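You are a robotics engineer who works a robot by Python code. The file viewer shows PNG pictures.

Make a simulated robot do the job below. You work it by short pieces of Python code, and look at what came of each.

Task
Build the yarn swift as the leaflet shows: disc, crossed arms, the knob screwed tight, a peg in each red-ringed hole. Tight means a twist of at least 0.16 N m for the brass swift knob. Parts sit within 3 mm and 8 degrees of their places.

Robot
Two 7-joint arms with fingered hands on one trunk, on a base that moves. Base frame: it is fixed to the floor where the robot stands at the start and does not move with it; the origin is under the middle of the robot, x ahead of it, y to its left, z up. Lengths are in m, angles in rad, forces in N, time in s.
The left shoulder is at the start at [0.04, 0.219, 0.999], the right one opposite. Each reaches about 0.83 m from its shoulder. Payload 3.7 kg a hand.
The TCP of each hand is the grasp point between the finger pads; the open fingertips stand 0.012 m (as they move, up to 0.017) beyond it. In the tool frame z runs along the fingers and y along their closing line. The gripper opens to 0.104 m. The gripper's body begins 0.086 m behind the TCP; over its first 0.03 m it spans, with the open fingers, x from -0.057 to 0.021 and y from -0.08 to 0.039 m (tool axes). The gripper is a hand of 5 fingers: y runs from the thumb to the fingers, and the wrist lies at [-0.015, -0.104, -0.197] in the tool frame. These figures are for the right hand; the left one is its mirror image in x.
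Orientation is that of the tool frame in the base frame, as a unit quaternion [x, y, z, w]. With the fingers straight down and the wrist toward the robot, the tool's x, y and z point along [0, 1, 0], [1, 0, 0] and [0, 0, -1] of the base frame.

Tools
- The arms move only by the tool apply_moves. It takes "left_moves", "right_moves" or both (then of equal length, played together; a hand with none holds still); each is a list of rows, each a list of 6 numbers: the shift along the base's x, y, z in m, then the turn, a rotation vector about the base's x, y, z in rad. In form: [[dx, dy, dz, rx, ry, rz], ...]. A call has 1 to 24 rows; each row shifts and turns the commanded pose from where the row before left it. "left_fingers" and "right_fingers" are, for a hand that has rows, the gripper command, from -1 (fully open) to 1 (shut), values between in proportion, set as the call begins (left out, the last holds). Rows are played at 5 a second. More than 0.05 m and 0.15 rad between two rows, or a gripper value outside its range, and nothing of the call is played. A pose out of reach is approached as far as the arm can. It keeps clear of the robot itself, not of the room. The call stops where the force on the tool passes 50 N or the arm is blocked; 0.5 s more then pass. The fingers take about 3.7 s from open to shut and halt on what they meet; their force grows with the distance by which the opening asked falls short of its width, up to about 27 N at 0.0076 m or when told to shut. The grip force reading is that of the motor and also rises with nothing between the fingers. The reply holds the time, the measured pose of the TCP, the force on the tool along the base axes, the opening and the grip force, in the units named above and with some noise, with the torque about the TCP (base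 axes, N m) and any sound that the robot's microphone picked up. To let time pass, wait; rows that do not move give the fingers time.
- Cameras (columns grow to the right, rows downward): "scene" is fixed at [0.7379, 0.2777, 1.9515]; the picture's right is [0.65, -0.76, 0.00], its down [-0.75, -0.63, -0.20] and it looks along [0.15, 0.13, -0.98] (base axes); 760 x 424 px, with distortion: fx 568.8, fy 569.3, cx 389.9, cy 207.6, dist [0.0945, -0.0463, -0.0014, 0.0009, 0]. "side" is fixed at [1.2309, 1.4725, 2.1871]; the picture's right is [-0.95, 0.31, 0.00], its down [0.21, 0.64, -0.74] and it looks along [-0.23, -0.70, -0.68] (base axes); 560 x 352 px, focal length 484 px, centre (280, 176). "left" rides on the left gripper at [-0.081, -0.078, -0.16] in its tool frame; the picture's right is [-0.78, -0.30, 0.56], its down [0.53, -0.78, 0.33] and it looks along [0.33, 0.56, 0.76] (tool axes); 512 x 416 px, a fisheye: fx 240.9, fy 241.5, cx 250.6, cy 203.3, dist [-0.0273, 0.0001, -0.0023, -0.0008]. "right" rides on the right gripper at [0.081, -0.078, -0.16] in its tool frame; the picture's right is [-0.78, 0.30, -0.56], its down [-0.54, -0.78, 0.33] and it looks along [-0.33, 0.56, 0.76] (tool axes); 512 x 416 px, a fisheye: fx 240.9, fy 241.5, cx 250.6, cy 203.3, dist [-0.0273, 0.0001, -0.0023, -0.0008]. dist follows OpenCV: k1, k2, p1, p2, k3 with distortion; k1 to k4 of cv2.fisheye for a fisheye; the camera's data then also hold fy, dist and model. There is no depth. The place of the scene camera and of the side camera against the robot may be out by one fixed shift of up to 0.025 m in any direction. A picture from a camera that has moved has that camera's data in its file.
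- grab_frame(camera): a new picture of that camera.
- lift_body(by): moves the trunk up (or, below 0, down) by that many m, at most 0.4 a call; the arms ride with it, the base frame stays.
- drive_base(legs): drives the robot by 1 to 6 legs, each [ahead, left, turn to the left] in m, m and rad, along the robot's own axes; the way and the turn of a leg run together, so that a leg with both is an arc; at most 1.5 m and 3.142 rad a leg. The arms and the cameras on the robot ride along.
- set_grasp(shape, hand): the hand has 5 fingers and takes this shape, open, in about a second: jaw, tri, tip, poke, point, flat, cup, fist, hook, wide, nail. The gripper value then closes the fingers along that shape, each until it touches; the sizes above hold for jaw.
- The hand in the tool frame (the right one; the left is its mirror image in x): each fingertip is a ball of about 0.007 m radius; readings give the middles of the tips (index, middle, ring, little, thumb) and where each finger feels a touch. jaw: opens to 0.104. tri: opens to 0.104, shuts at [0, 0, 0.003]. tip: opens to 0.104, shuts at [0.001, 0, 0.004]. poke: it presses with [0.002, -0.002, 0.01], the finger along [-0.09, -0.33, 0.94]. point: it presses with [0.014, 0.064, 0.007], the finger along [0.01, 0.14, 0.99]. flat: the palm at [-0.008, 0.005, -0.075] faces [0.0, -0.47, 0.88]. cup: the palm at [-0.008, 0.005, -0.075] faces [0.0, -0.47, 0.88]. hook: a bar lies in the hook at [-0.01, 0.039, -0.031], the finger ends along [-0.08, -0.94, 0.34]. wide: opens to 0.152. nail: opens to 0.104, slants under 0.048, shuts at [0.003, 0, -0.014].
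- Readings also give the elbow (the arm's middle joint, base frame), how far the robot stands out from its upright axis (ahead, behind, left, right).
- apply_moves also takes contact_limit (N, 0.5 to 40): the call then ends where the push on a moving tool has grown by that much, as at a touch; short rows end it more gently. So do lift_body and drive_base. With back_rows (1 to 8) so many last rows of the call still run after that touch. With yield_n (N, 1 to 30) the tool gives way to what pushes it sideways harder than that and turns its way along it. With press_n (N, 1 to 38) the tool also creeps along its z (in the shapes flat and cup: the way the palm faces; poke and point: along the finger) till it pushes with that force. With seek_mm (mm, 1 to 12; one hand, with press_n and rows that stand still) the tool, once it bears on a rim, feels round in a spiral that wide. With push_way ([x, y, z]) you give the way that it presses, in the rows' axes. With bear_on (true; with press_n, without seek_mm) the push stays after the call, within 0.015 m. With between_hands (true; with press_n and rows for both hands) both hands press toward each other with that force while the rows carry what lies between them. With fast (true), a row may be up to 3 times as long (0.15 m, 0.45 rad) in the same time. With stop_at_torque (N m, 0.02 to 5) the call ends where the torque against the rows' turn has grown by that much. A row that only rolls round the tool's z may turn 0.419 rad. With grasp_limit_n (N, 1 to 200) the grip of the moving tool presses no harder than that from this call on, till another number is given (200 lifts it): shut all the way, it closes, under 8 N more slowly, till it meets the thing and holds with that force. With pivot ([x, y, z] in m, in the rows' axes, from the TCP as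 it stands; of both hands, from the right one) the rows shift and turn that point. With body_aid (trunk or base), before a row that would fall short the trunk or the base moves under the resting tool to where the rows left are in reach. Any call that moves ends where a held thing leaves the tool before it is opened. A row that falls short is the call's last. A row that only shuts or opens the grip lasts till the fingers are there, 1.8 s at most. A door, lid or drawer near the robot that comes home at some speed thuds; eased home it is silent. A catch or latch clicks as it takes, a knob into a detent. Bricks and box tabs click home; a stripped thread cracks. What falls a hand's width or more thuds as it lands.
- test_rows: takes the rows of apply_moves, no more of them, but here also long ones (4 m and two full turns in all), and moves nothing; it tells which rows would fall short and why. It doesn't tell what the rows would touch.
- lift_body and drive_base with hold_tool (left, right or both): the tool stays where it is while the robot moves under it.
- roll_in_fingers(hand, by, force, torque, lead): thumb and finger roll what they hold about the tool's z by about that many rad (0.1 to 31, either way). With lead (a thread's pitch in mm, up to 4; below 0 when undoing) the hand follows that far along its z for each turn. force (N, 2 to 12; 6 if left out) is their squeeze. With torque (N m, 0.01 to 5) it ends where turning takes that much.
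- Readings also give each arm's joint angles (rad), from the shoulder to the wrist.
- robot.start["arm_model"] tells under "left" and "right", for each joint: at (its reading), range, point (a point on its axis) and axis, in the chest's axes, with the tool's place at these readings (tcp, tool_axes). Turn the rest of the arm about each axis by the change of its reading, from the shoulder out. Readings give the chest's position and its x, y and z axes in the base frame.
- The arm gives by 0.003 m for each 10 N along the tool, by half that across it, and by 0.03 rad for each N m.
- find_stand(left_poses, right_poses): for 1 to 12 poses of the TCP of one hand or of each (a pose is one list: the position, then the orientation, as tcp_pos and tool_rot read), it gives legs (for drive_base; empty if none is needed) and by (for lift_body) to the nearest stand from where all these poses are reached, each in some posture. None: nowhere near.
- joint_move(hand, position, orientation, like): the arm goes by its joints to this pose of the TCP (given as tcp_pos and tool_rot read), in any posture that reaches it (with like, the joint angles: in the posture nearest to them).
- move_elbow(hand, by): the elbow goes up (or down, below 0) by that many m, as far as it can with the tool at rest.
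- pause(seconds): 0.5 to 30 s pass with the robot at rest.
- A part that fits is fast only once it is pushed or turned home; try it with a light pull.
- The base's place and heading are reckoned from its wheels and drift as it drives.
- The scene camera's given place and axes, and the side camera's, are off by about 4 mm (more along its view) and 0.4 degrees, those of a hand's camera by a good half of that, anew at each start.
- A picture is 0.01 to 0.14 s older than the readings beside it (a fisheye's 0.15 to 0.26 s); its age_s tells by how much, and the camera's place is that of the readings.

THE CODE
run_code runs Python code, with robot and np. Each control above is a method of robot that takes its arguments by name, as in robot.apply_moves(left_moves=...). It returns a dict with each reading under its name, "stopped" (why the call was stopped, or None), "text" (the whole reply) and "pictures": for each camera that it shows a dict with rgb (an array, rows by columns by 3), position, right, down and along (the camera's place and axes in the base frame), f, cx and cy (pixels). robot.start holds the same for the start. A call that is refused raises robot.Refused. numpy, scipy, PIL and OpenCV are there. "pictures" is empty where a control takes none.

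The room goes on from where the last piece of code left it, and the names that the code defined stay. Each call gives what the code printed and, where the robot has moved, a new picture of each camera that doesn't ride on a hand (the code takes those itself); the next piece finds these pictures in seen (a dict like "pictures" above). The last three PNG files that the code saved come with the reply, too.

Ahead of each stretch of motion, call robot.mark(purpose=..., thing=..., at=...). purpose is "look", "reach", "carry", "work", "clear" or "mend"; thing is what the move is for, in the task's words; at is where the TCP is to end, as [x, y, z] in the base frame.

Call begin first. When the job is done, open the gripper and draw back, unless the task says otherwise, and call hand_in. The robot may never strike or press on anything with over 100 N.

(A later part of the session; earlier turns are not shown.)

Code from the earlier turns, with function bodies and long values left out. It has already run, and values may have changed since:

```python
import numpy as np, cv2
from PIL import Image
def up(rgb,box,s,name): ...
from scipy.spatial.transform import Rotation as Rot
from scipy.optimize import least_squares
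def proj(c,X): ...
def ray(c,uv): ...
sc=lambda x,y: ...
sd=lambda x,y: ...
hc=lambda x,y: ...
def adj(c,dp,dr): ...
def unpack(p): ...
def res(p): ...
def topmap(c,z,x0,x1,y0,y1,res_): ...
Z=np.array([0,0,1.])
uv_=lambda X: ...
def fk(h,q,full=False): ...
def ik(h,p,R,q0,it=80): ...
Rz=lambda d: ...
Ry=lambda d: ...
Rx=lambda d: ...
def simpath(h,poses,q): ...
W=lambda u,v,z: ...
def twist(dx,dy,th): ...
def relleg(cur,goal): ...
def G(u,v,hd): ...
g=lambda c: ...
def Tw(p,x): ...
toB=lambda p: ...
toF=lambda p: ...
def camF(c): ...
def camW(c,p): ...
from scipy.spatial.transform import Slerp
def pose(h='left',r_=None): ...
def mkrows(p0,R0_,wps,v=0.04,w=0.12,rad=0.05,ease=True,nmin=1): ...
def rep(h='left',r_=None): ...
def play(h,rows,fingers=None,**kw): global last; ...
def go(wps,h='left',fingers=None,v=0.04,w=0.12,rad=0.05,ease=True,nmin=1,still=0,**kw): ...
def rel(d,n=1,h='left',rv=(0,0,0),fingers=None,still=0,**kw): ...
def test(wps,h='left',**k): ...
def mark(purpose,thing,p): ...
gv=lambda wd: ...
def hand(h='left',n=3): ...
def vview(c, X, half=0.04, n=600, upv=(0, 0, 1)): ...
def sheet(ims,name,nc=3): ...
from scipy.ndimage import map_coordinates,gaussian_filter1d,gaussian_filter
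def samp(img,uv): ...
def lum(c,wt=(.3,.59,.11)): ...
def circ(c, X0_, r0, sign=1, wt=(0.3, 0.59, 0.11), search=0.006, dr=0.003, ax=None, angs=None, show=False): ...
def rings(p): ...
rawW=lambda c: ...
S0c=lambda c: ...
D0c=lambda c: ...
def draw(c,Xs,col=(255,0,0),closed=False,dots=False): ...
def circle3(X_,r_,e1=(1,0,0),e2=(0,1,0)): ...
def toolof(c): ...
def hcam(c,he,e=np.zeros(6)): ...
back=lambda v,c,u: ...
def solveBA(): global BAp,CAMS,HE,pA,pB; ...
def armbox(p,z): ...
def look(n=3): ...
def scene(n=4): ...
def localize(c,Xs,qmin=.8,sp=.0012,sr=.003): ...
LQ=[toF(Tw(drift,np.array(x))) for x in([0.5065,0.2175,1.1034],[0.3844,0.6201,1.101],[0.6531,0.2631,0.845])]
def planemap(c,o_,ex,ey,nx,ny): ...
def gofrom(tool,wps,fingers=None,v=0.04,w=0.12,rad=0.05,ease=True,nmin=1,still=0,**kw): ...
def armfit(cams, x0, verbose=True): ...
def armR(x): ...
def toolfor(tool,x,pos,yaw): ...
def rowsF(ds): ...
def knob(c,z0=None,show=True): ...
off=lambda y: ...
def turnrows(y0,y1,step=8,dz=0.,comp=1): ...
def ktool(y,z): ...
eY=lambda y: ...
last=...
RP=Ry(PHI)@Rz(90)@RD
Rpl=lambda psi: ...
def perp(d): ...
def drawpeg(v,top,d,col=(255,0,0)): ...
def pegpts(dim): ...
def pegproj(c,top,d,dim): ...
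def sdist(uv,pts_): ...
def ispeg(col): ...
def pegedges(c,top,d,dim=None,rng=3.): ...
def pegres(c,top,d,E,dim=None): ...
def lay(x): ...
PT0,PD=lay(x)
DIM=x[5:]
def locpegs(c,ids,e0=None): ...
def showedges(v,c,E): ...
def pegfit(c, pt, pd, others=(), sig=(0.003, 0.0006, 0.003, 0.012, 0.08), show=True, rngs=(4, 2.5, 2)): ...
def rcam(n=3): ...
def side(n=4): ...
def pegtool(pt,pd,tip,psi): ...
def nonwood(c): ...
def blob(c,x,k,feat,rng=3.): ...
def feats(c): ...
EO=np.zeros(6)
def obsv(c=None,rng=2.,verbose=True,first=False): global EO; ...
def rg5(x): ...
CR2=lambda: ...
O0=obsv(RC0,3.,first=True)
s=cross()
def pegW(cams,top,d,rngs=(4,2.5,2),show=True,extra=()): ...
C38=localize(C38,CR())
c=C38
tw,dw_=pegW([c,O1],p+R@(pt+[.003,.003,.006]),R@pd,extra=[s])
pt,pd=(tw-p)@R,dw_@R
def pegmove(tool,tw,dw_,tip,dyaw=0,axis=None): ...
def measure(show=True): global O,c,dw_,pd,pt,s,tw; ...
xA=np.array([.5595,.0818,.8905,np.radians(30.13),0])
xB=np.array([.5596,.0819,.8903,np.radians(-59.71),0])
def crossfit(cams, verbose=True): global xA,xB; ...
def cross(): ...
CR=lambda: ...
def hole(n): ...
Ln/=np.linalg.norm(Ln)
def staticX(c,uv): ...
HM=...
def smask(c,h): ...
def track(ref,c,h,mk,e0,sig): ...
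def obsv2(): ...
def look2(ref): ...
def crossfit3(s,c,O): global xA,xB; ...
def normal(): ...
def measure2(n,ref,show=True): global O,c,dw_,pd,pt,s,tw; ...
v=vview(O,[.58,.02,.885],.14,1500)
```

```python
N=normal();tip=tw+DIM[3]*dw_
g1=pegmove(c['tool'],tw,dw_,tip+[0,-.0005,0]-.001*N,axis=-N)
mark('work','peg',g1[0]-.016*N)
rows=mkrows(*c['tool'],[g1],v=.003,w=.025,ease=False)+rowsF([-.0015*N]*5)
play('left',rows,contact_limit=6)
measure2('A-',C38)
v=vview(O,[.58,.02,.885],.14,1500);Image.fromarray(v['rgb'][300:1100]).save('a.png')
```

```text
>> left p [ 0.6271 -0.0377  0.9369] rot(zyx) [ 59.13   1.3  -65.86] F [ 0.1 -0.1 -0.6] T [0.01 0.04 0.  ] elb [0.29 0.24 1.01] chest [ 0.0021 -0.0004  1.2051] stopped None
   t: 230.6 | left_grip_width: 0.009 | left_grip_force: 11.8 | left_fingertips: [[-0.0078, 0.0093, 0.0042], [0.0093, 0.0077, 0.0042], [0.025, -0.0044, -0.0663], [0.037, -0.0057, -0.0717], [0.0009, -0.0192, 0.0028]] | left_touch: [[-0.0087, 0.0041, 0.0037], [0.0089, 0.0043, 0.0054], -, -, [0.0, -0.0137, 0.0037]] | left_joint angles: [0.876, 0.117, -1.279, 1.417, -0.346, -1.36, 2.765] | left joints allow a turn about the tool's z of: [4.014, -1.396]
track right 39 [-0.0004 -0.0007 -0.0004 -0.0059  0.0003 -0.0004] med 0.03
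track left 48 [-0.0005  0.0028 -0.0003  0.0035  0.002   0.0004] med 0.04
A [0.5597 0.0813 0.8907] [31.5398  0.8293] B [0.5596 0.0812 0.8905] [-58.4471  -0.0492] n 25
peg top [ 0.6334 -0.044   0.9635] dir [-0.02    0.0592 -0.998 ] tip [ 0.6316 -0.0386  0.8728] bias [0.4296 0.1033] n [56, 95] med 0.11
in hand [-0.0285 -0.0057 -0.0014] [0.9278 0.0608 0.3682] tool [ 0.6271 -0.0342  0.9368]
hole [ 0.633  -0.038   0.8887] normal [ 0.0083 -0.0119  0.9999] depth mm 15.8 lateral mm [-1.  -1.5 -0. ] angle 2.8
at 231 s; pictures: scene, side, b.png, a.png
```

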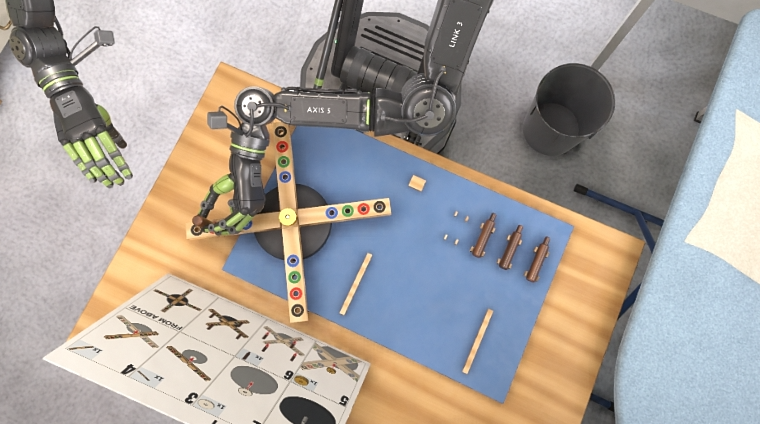

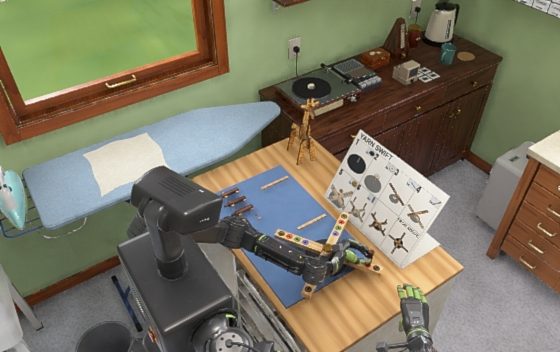

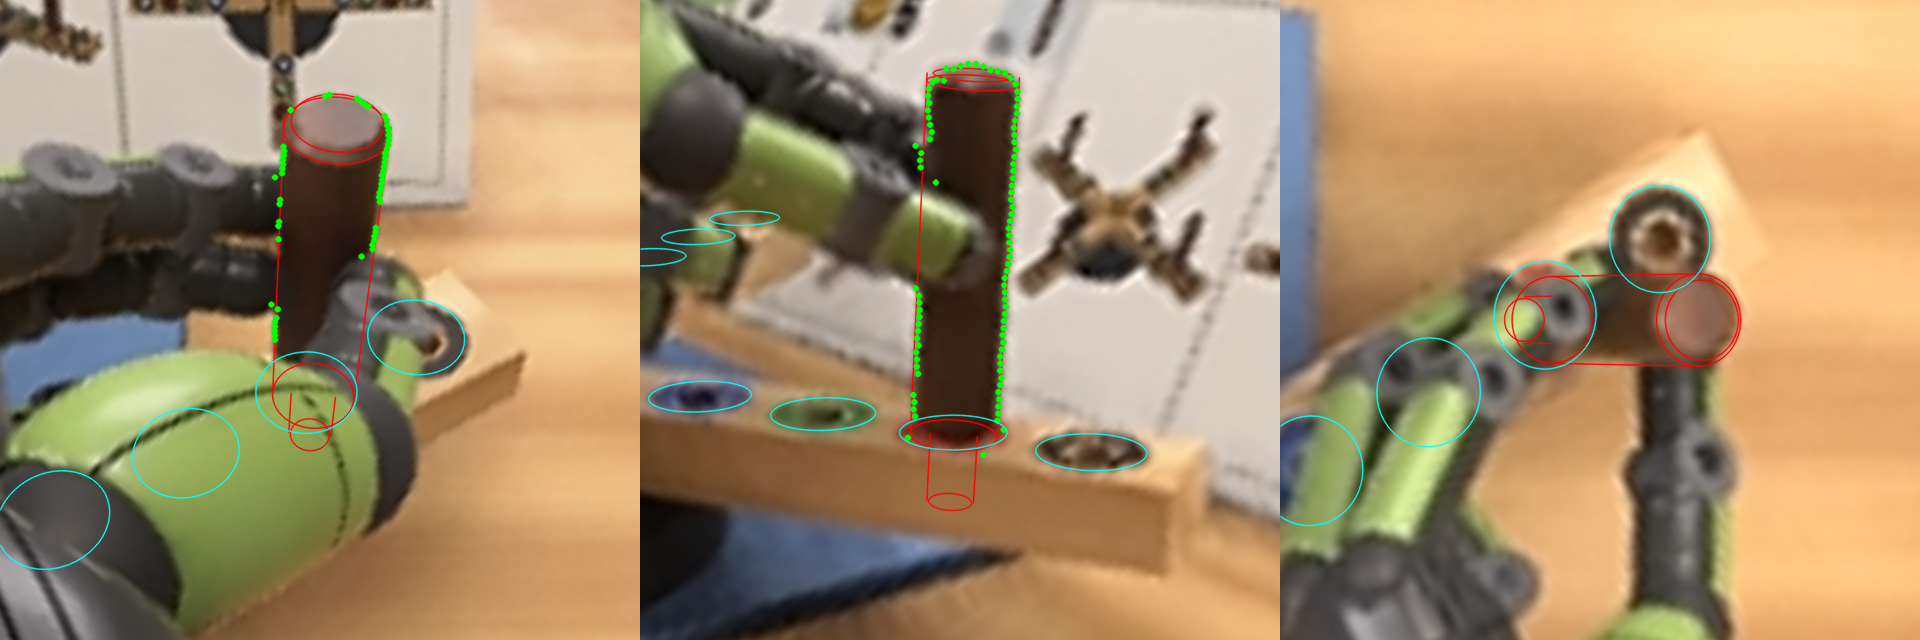

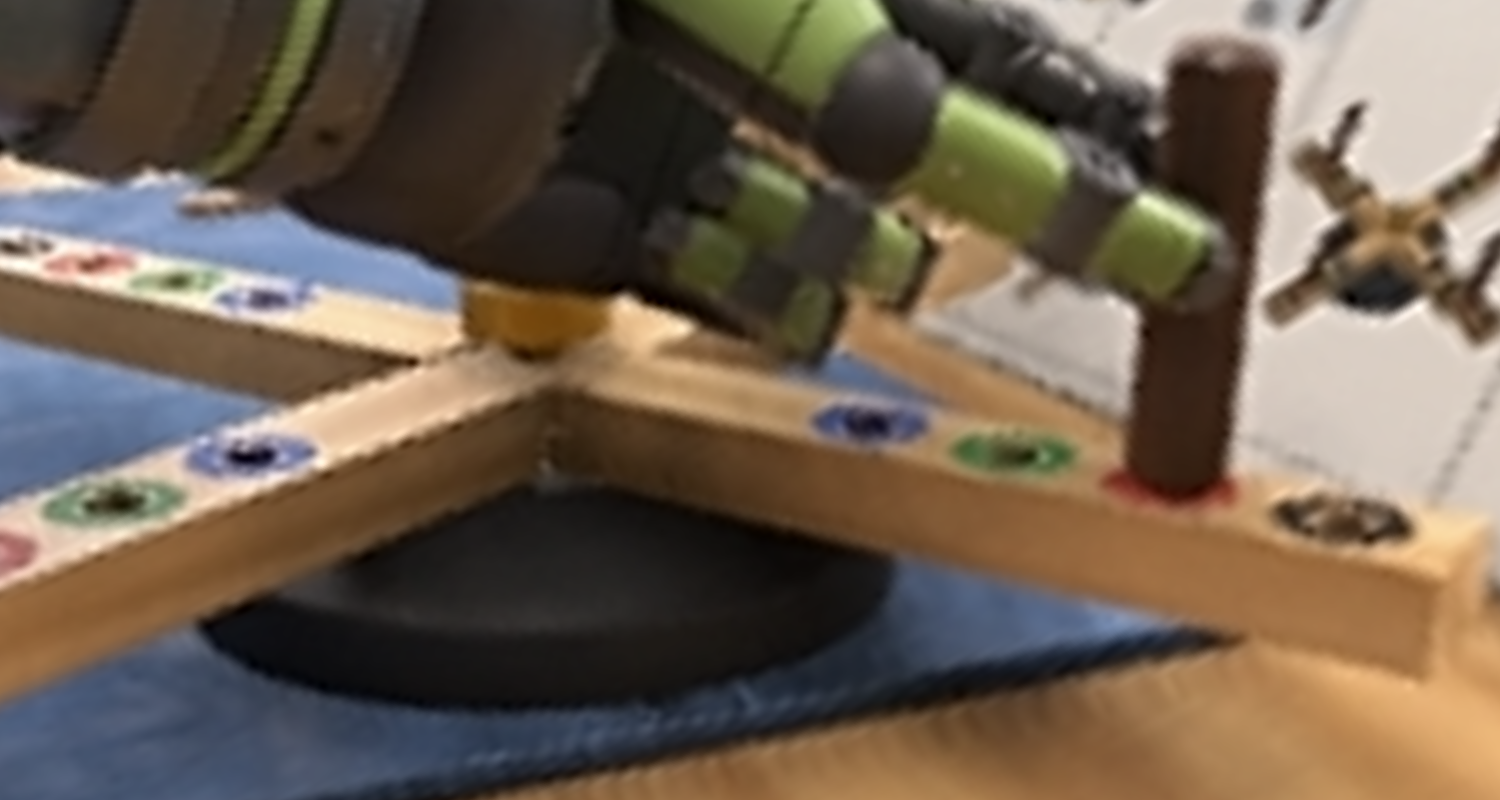

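```python
def release_and_reach(i):
    global c
    p,R=pose();bk=-R[:,2].copy();bk[2]=0;bk/=np.linalg.norm(bk);p1=p+.04*bk+[0,0,.04]
    mark('clear','peg',p1);rel([0,0,0],1,fingers=gv(0.042))
    gP=np.array([PT0[i][0]-.029,PT0[i][1]+.003,.8615]);mark('reach','peg',gP);e=np.array([.0038,.0007,-.0005])
    Rm_=Slerp([0,1],Rot.from_matrix([R,RP]))
    wp=[(p1,Rm_(.06).as_matrix()),(gP-e+[0.005,-.01,.095],Rm_(.92).as_matrix()),(gP-e+[0,0,.028],RP)]
    rows=mkrows(*pose(),wp,ease=False,v=.06,w=.2);t=robot.test_rows(left_moves=rows)['text'];print(t.split('\n')[0]);assert 'every row' in t
    go(wp,v=.04,w=.13,rad=.04,still=1)
    c=locpegs(look(),range(i,4));print(c['tool'][0],gP)
    v=vview(c,gP,.07,900)
    for t in PT0[i:]:drawpeg(v,t,PD)
    sheet([v],'b.png');return gP
gP=release_and_reach(1)
s=scene();O=obsv2();crossfit3(s,None,O)
v=vview(O,[.56,.05,.91],.19,1500);drawpeg(v,hole('A-')+.0745*normal(),-normal());Image.fromarray(v['rgb'][350:1150]).save('a.png')
```

```text
>> left p [ 0.6272 -0.0379  0.937 ] rot(zyx) [ 59.13   1.3  -65.86] F [-0.5 -0.9 -0.2] T [-0.02  0.01 -0.01] elb [0.29 0.24 1.01] chest [ 0.0022 -0.0005  1.2051] stopped None
   t: 232.0 | left_mean force: [-0.12, -0.18, -0.04] | left_grip_width: 0.0412 | left_grip_force: 0.1 | left_fingertips: [[-0.0097, 0.0283, 0.0032], [0.0089, 0.0274, 0.0034], [0.0248, -0.0072, -0.056], [0.0368, -0.0085, -0.0616], [-0.0003, -0.0286, 0.0022]] | left_joint angles: [0.876, 0.117, -1.279, 1.417, -0.346, -1.36, 2.766] | left joints allow a turn about the tool's z of: [4.014, -1.396]
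every row is in reach
>> left p [0.4452 0.4332 0.8904] rot(zyx) [89.94  0.04 15.1 ] F [ 0.3 -0.  -0.7] T [0.02 0.   0.03] elb [0.23 0.47 1.15] chest [0.0013 0.0017 1.2051] stopped None
   t: 236.7 | left_grip_width: 0.0412 | left_grip_force: 0.0 | left_fingertips: [[-0.0097, 0.0283, 0.0032], [0.0089, 0.0274, 0.0034], [0.025, -0.0065, -0.0545], [0.0368, -0.0085, -0.0616], [-0.0003, -0.0286, 0.0022]] | left_joint angles: [1.297, 0.969, -1.557, 1.531, 0.997, -1.899, 2.037] | left joints allow a turn about the tool's z of: [3.491, -1.396]
locpegs [ 0.0029  0.0031 -0.002   0.0002  0.0018  0.0001] 338 0.2358423729417325
[0.4479 0.4371 0.8888] [0.4469 0.4322 0.8615]
track right 40 [ 0.0003 -0.0009 -0.0005 -0.0069  0.0001  0.    ] med 0.05
A [0.5595 0.0812 0.8906] [31.4317  0.1262] B [0.5597 0.0811 0.8899] [-58.4882  -0.2582] n 22
at 237 s; pictures: scene, side, b.png, a.png
```

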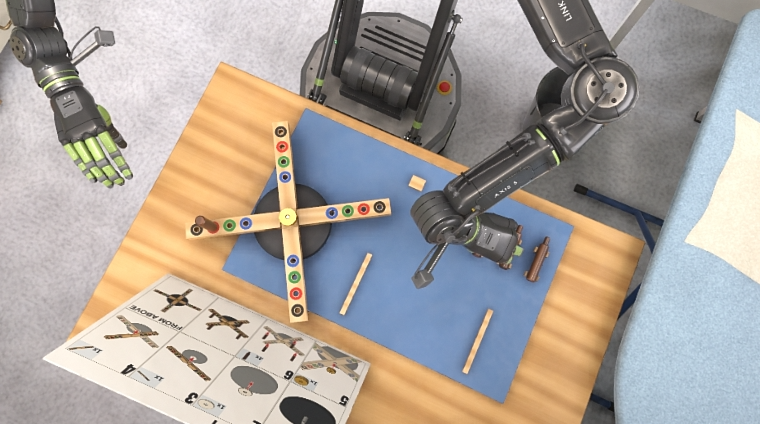

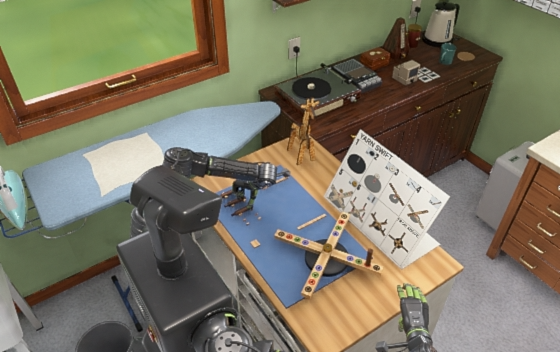

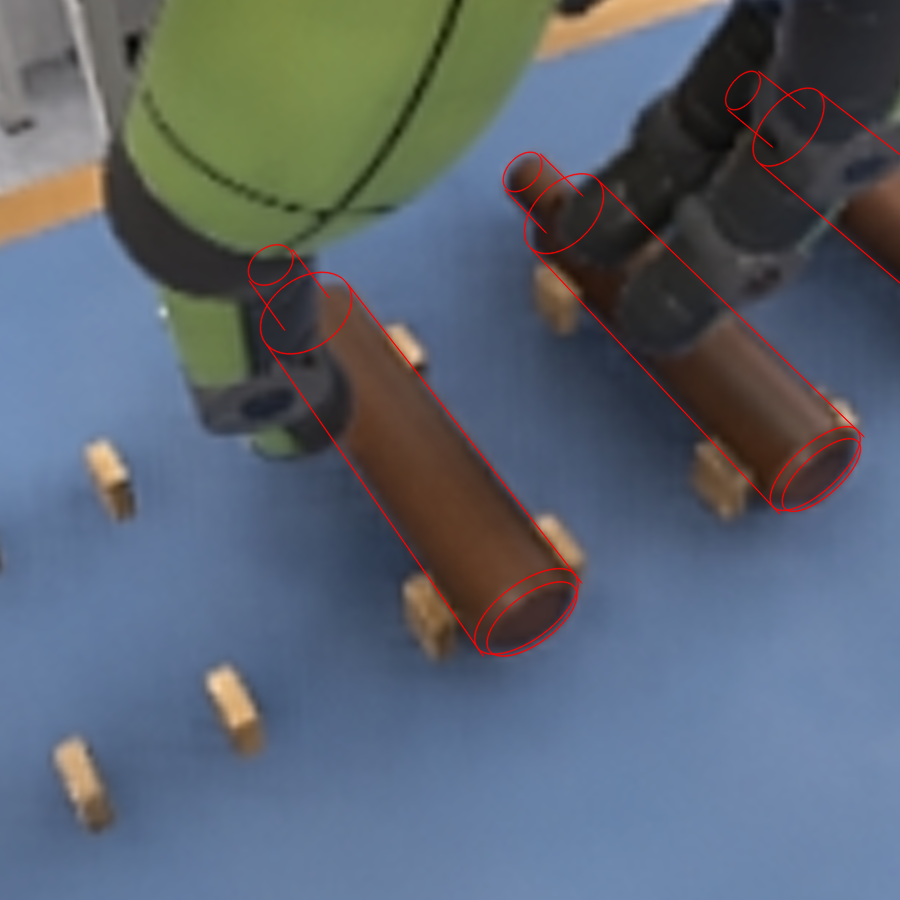

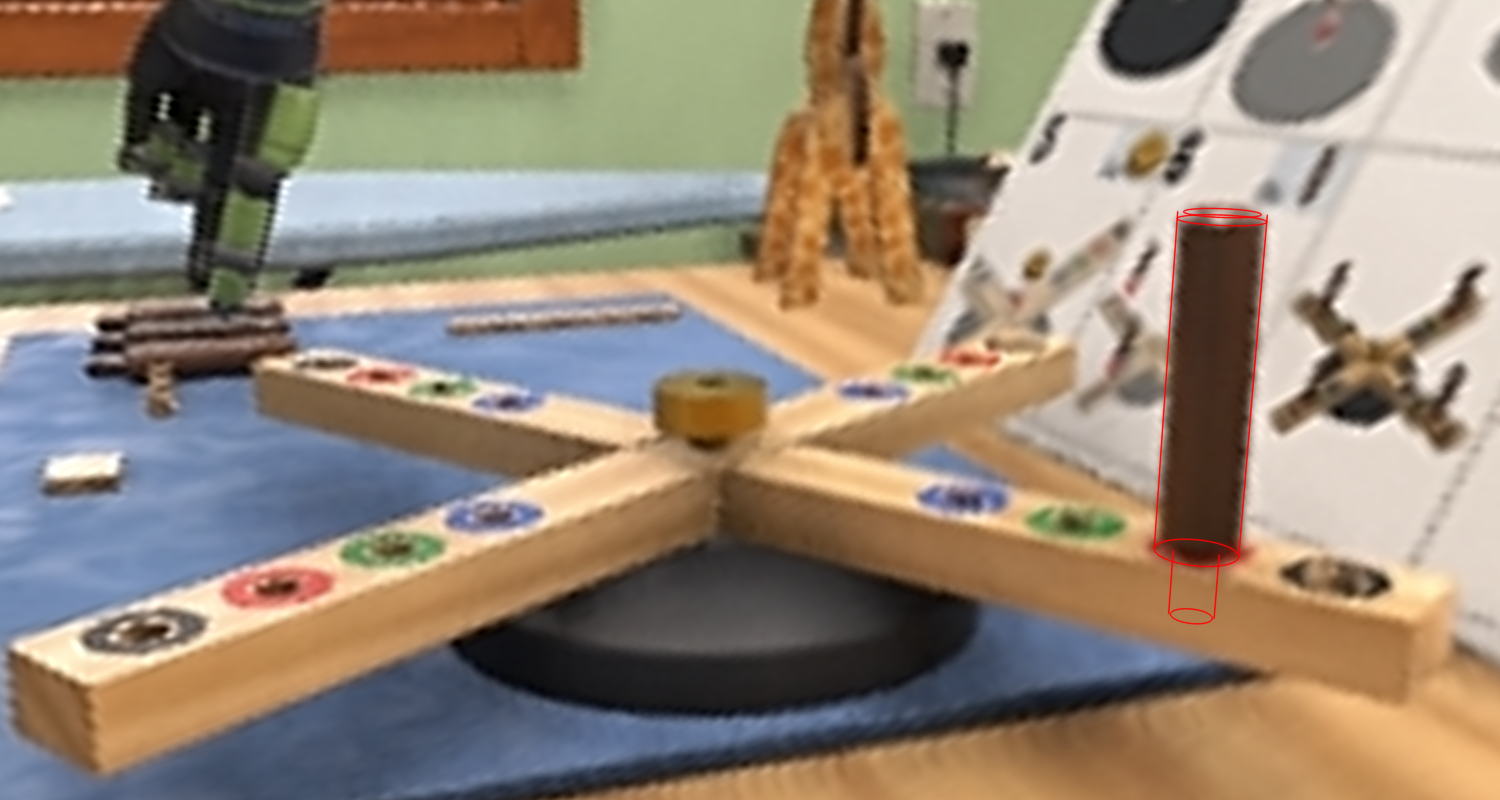

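```python
def pick(gP):
    p,R=c['tool'];mid=gP+[0,0,.012]
    rows=mkrows(p,R,[(mid,RP)],v=.005,ease=False)+rowsF([[0,0,-.004]]*2+[[0,0,-.002]]+[[0,0,-.0008]]*4)
    play('left',rows,fingers=gv(.030),contact_limit=2.5)
    cc=locpegs(look(),range(int(round((gP[1]-.377)/.055)),4));print(cc['tool'][0]);assert cc['tool'][0][2]<.8635 and abs(cc['tool'][0][1]-gP[1])<.003
    rel([0,0,0],1,fingers=1,grasp_limit_n=12,still=1)
def carry(n,psi):
    global pt,pd,c,s,O,tw,dw_,REF
    assert 0.006<last['left_grip_width']<0.016 and all(last['left_touch'][k] for k in(0,4))
    pt=np.array([-.030,-.0045,-.001]);pd=np.array([.945,.03,.325]);pd/=np.linalg.norm(pd)
    p,R=pose();w2=pegtool(pt,pd,hole(n)+[0,0,.055],psi);w3=pegtool(pt,pd,hole(n)+[0,0,.012],psi);sl=Slerp([0,1],Rot.from_matrix([RP,w2[1]]))
    wp=[(p+[0,0,.045],R),(np.r_[(.8*p+.2*w2[0])[:2],.985],sl(.25).as_matrix()),w2,w3]
    t=robot.test_rows(left_moves=mkrows(p,R,wp,ease=False,v=.05,w=.2))['text'];print(t.split('\n')[0]);assert 'every row' in t
    mark('carry','peg',w3[0]-[0,0,.028]);go(wp,v=.03,w=.115,rad=.05,still=1)
    s=scene();O=obsv2();crossfit3(s,None,O);c=localize(look(),CR());REF=c;p,R=c['tool']
    tw,dw_=pegW([c,O],p+R@pt,R@pd,extra=[s]);pt,pd=(tw-p)@R,dw_@R;print(pt,pd,hole(n))
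pick(gP)
carry('B+',-55)
up(c['rgb'],(0,0,512,416),2.5,'a.png')
```

```text
>> left p [0.4436 0.4273 0.8631] rot(zyx) [90.28 -0.1  14.97] F [-0.7 -0.2  1.5] T [ 0.05 -0.03  0.  ] elb [0.23 0.46 1.14] chest [0.0009 0.0016 1.2051] stopped None
   t: 239.4 | left_grip_width: 0.0301 | left_grip_force: 0.0 | left_fingertips: [[-0.0083, 0.0219, 0.0037], [0.0095, 0.022, 0.0037], [0.025, -0.0065, -0.0545], [0.0368, -0.0085, -0.0616], [-0.0004, -0.0227, 0.002]] | left_touch: [[-0.0128, 0.0213, 0.0123], -, -, -, -] | left_joint angles: [1.241, 0.935, -1.562, 1.497, 0.979, -1.859, 2.075] | left joints allow a turn about the tool's z of: [3.491, -1.396]
locpegs [ 0.0035  0.0018 -0.002  -0.0002  0.0006  0.0009] 310 0.23031465915317995
[0.4467 0.4295 0.8609]
>> left p [0.4437 0.4272 0.8628] rot(zyx) [90.29 -0.01 15.1 ] F [-0.6 -0.1  1.4] T [ 0.   -0.02  0.  ] elb [0.23 0.46 1.14] chest [0.0011 0.0017 1.2051] stopped None
   t: 241.1 | left_mean force: [0.85, -0.86, 2.3] | left_grip_width: 0.014 | left_grip_force: 11.9 | left_fingertips: [[-0.0087, 0.0122, 0.0047], [0.0088, 0.0114, 0.0043], [0.0242, -0.0077, -0.0609], [0.0364, -0.0084, -0.0669], [-0.0004, -0.0141, 0.0018]] | left_touch: [[-0.0088, 0.0086, 0.0055], [0.0092, 0.009, 0.0064], -, -, [-0.0002, -0.0084, 0.0039]] | left_joint angles: [1.241, 0.935, -1.562, 1.497, 0.979, -1.859, 2.073] | left joints allow a turn about the tool's z of: [3.491, -1.396]
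every row is in reach
>> left p [0.6747 0.1659 0.9648] rot(zyx) [ 34.92   1.74 -71.22] F [ 0.2 -0.3 -0.3] T [ 0.03 -0.   -0.01] elb [0.24 0.42 1.06] chest [0.0021 0.0012 1.2061] stopped None
   t: 246.8 | left_grip_width: 0.0118 | left_grip_force: 11.6 | left_fingertips: [[-0.0091, 0.012, 0.0035], [0.0088, 0.0114, 0.0043], [0.0262, -0.0033, -0.0662], [0.0367, -0.0064, -0.0715], [0.0006, -0.0149, 0.0035]] | left_touch: [[-0.0085, 0.0075, 0.0047], [0.0094, 0.0072, 0.0062], -, -, [-0.0001, -0.0101, 0.0049]] | left_joint angles: [0.885, 0.749, -1.131, 1.473, 0.014, -0.38, 2.539] | left joints allow a turn about the tool's z of: [1.571, -2.269]
track right 40 [ 0.0001 -0.0009 -0.0004 -0.0072  0.0003 -0.0001] med 0.03
A [0.5595 0.0812 0.8905] [31.4436  0.0782] B [0.5597 0.0811 0.89  ] [-58.5028  -0.2775] n 17
loc n 4 e [-0.0002  0.0038 -0.0026 -0.0001  0.0002  0.0038] rms 0.06733757478736312
peg top [0.679  0.1617 0.9897] dir [ 0.0023  0.0074 -1.    ] tip [0.6792 0.1624 0.8988] bias [0.4539 0.0489] n [90, 75] med 0.19
[-0.0288 -0.0017 -0.0014] [0.9478 0.0351 0.3171] [0.6791 0.1542 0.8893]
at 247 s; pictures: scene, side, b.png, a.png
```

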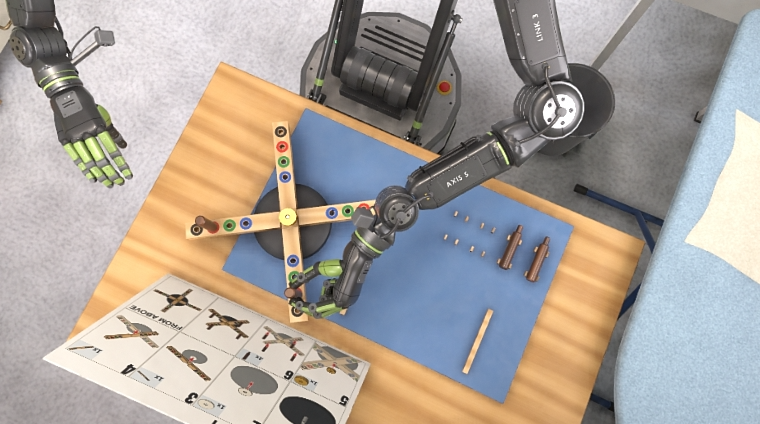

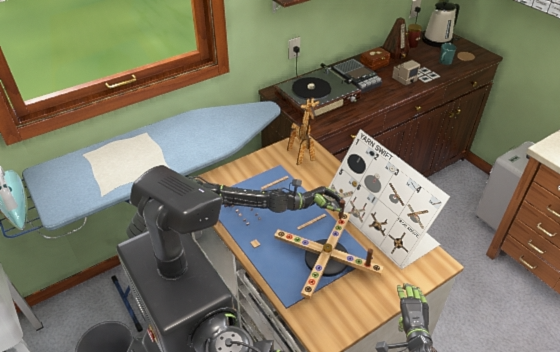

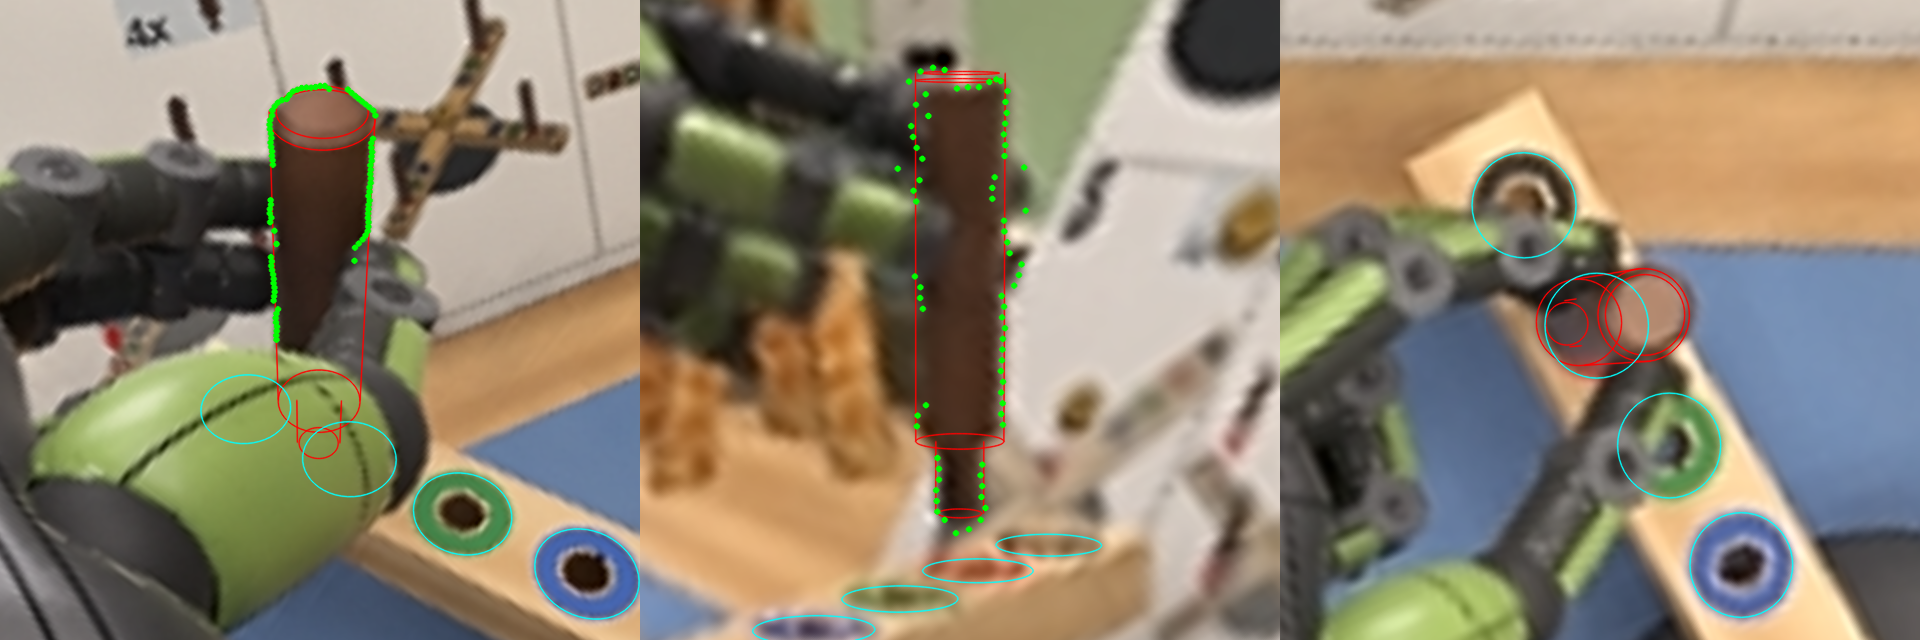

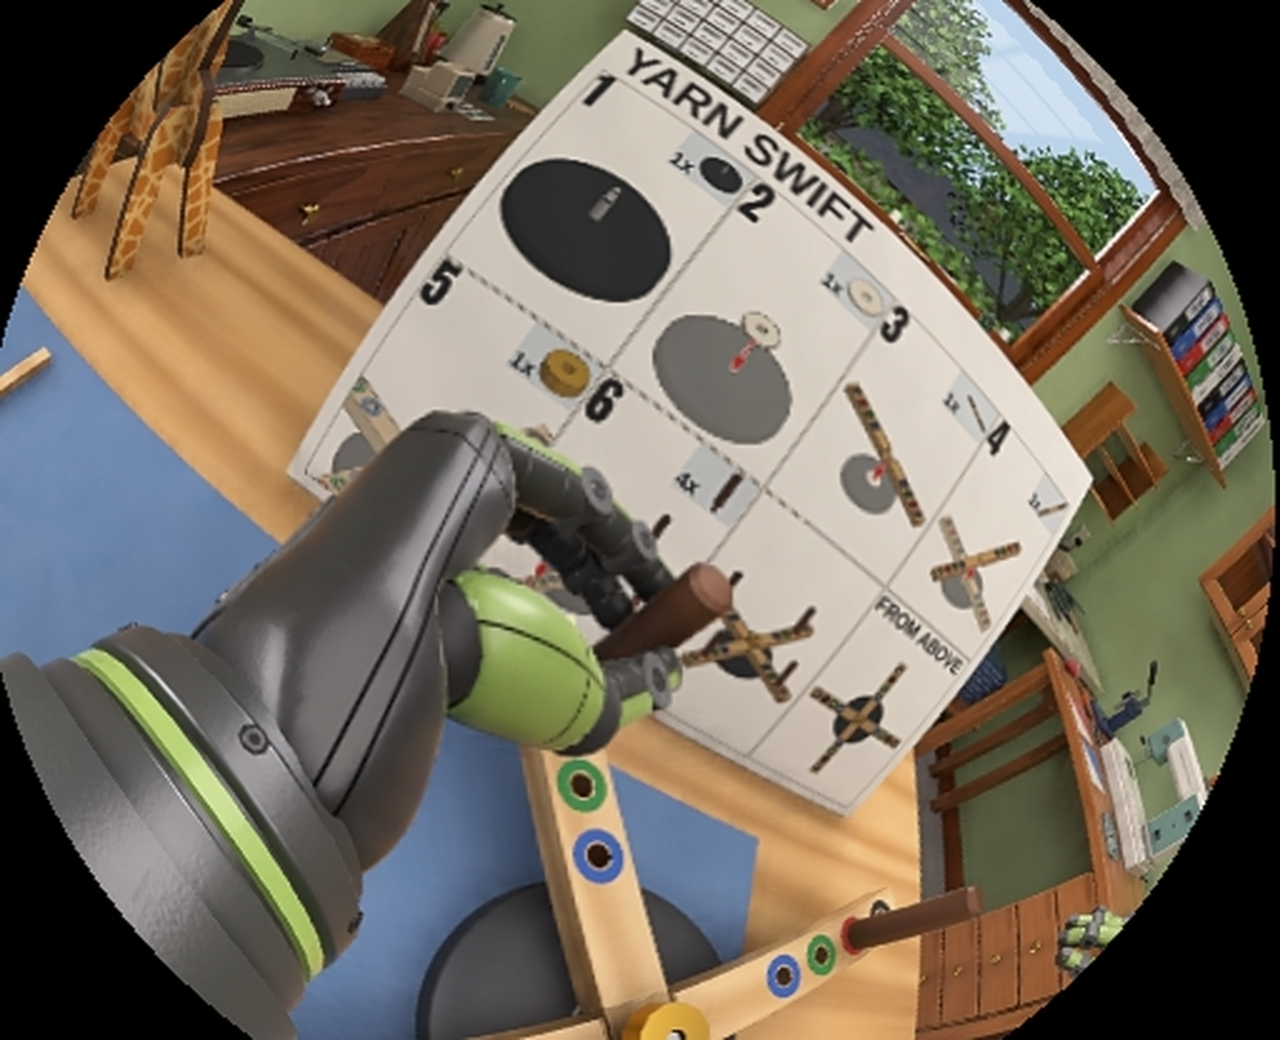

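```python
gofrom(c['tool'],[pegmove(c['tool'],tw,dw_,hole('B+')+[0,0,.004])],v=.006,w=.03,still=1)
def zoom(n):
    ims=[]
    for cc,X_,hf in[(O,hole(n)+[0,0,.012],.045),(s,tw,.025)]:
        for ov in(0,1):
            v=vview(cc,X_,hf,700,upv=(0,0,1) if cc is O else (1,0,0))
            if ov:
                drawpeg(v,tw,dw_)
                for x in CR():draw(v,circle3(x,.0112),(0,255,255))
                for x in(xA,xB):
                    e=(rg5(x)[-1]-x[:3])/.17;m=np.cross(e,normal());draw(v,[x[:3]+a*.19*e+b*.015*m for a,b in[(-1,-1),(-1,1),(1,1),(1,-1)]],(0,255,255),closed=True)
            ims.append(v)
    sheet(ims,'a.png',2)
def measure3(n):
    global c,s,O,tw,dw_,pt,pd,REF
    s=scene();O=obsv2();crossfit3(s,None,O);c=localize(look(),CR(),qmin=.6,sp=.003);REF=c;p,R=c['tool']
    tw,dw_=pegW([c,O],p+R@pt,R@pd,extra=[s]);pt,pd=(tw-p)@R,dw_@R;print(pt,pd,hole(n),'tip-hole mm',(tw+DIM[3]*dw_-hole(n))*1e3);zoom(n)
measure3('B+')
```

```text
>> left p [0.6762 0.1571 0.9564] rot(zyx) [ 34.88   1.86 -71.69] F [ 0.2 -0.9 -0.4] T [-0.    0.02  0.01] elb [0.24 0.42 1.05] chest [0.0021 0.0011 1.2061] stopped None
   t: 248.5 | left_grip_width: 0.0123 | left_grip_force: 12.6 | left_fingertips: [[-0.0078, 0.0123, 0.0045], [0.0088, 0.0114, 0.0043], [0.0262, -0.0033, -0.0662], [0.0367, -0.0064, -0.0715], [0.001, -0.0139, 0.0026]] | left_touch: [[-0.008, 0.0072, 0.0032], [0.0084, 0.0071, 0.006], -, -, [-0.0011, -0.0094, 0.0055]] | left_joint angles: [0.855, 0.721, -1.103, 1.454, -0.021, -0.374, 2.545] | left joints allow a turn about the tool's z of: [1.571, -2.269]
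track right 40 [ 0.0002 -0.0008 -0.0005 -0.007   0.0002  0.0001] med 0.05
A [0.5596 0.0812 0.8908] [31.3895  0.2398] B [0.5597 0.0811 0.89  ] [-58.5012  -0.2531] n 16
loc n 5 e [ 0.0002  0.0037 -0.0013 -0.0006  0.0007  0.0028] rms 0.08308751026061612
peg top [0.6801 0.1541 0.9826] dir [-0.0103  0.0068 -0.9999] tip [0.6792 0.1547 0.8918] bias [ 0.3815 -0.0571] n [73, 75] med 0.21
[-0.0289 -0.0015 -0.0012] [0.9523 0.0272 0.3039] [0.6791 0.1542 0.8894] tip-hole mm [0.0971 0.4376 2.4246]
at 249 s; pictures: scene, side, b.png, a.png
```

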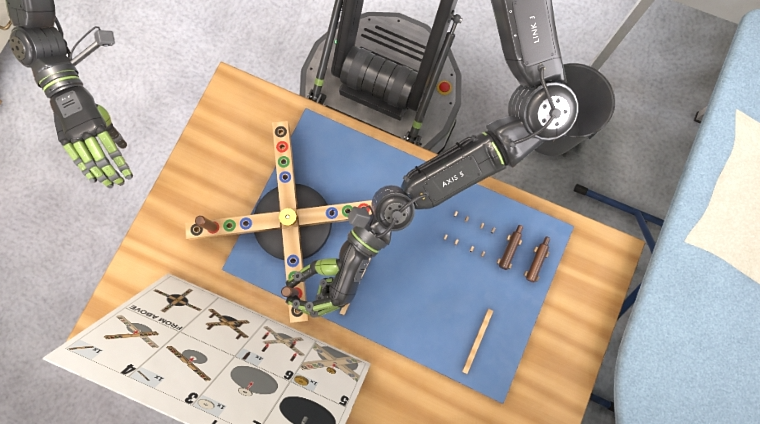

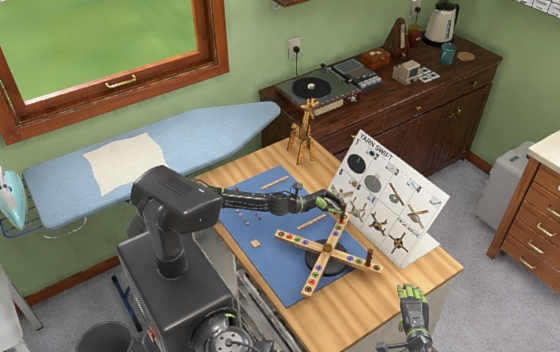

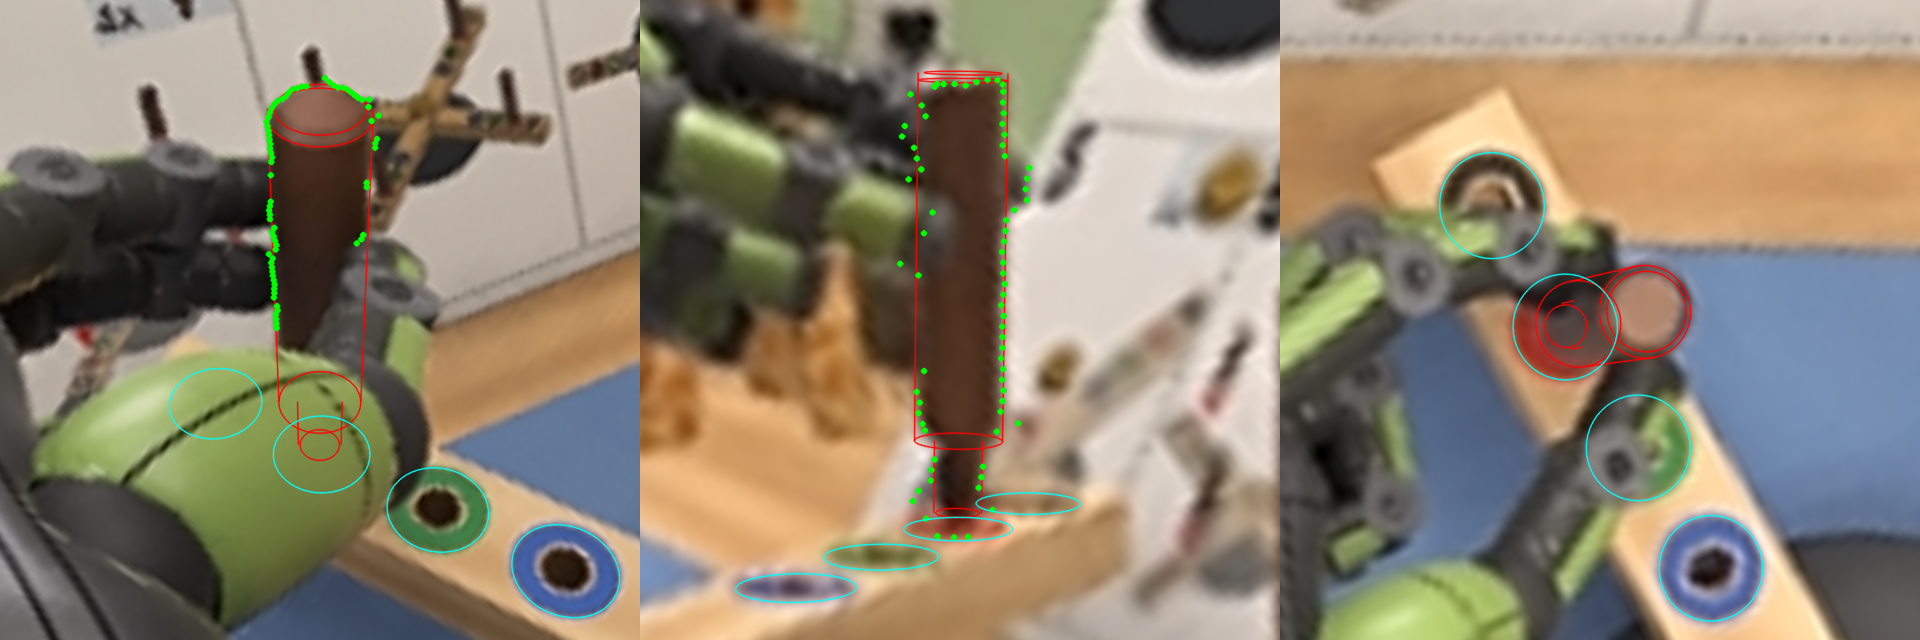

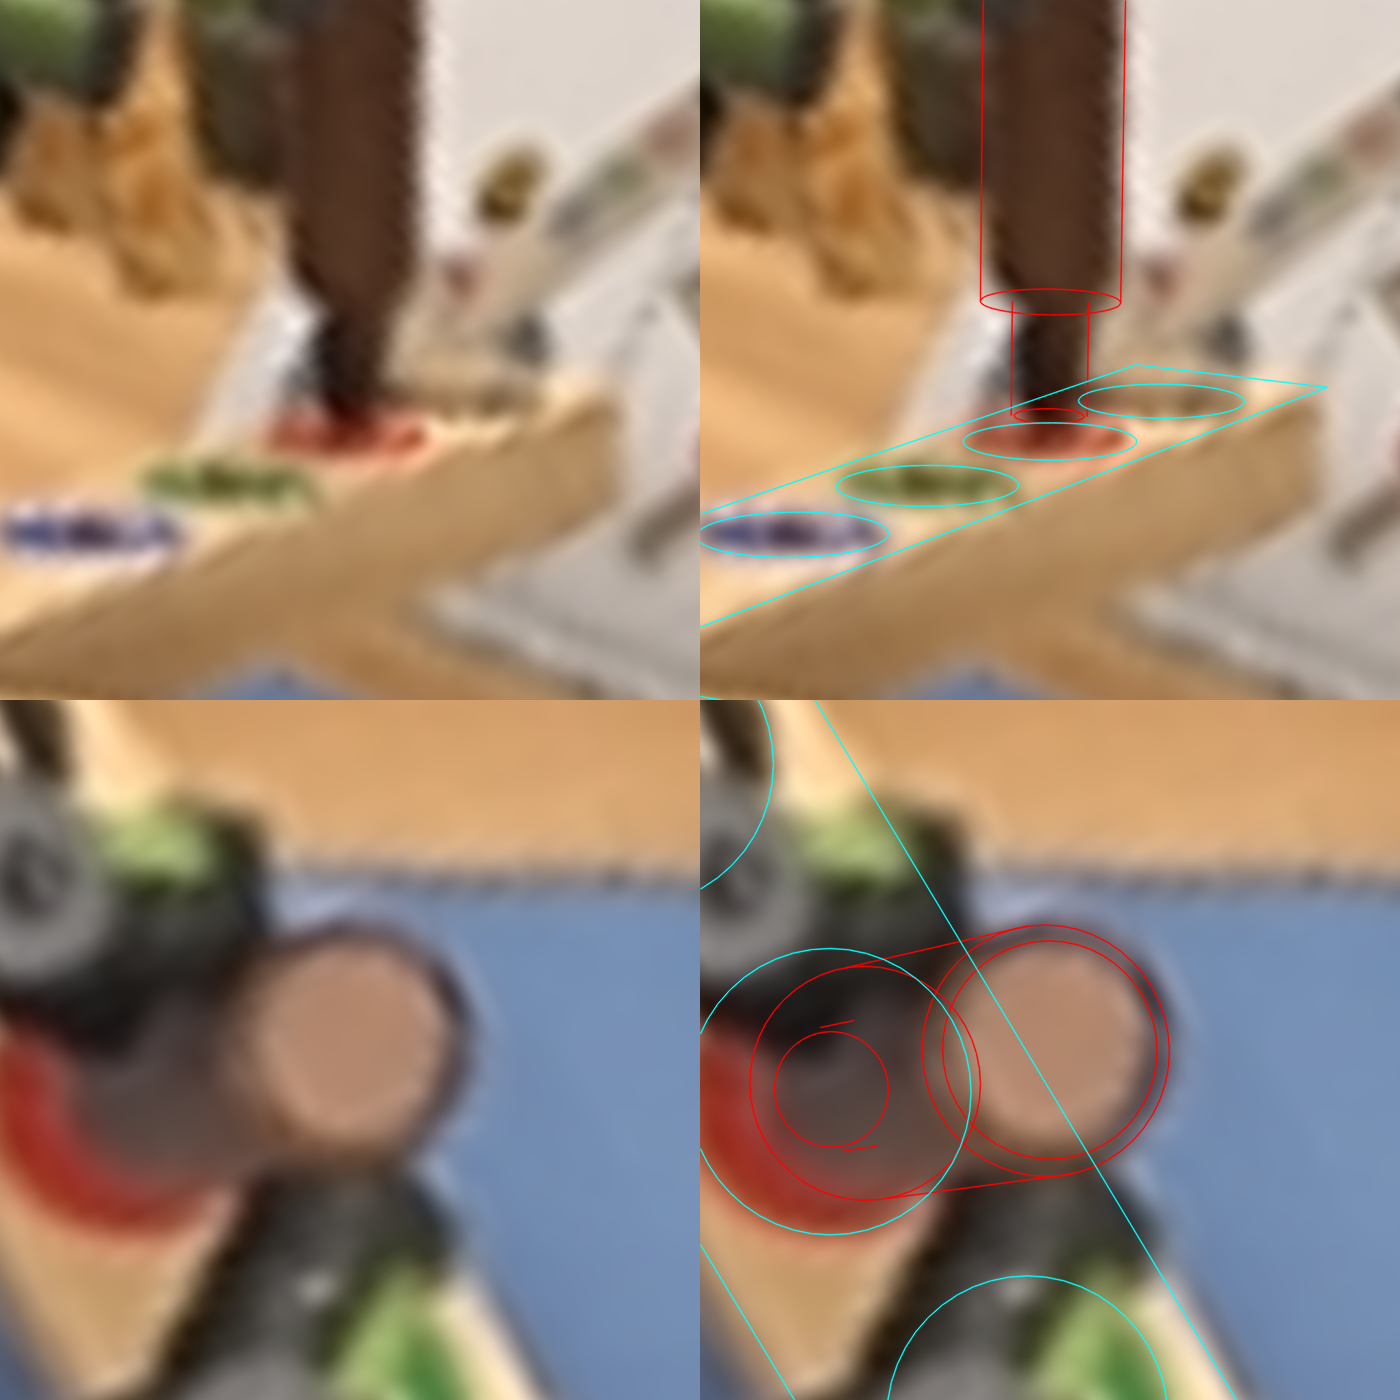

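```python
mark('work','peg',c['tool'][0]-[0,0,.019])
play('left',rowsF([[-.0002,-.0004,-.0015]]+[[0,0,-.0015]]*6),contact_limit=3)
measure2('B+',REF)
```

```text
>> left p [0.6763 0.1552 0.9452] rot(zyx) [ 34.88   1.86 -71.69] F [ 0.4 -0.4 -0.2] T [0.01 0.02 0.  ] elb [0.23 0.41 1.04] chest [0.0021 0.0011 1.2061] stopped None
   t: 250.3 | left_grip_width: 0.0119 | left_grip_force: 12.0 | left_fingertips: [[-0.0078, 0.0123, 0.0045], [0.0088, 0.0114, 0.0043], [0.0262, -0.0033, -0.0662], [0.0367, -0.0064, -0.0715], [0.001, -0.0139, 0.0026]] | left_touch: [[-0.008, 0.0076, 0.0052], [0.0081, 0.0077, 0.0061], -, -, [-0.0001, -0.0091, 0.0053]] | left_joint angles: [0.829, 0.696, -1.082, 1.424, -0.049, -0.356, 2.545] | left joints allow a turn about the tool's z of: [1.571, -2.094]
track right 40 [ 0.0001 -0.0008 -0.0004 -0.0072  0.0003 -0.0002] med 0.03
track left 70 [-0.0004  0.0039 -0.0007  0.0002  0.0012  0.0037] med 0.03
A [0.5596 0.0812 0.8904] [30.997   0.0358] B [0.5597 0.0811 0.8901] [-59.5319  -0.1115] n 18
peg top [0.6808 0.1529 0.9714] dir [-0.0171 -0.0104 -0.9998] tip [0.6792 0.152  0.8806] bias [ 0.4568 -0.0179] n [65, 64] med 0.19
in hand [-0.0285 -0.0008 -0.0012] [0.9492 0.012  0.3145] tool [0.6762 0.1593 0.944 ]
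hole [0.6803 0.1521 0.8898] normal [0.002  0.0005 1.    ] depth mm 9.2 lateral mm [-0.9 -0.1  0. ] angle 1.0
at 250 s; pictures: scene, side, b.png
```

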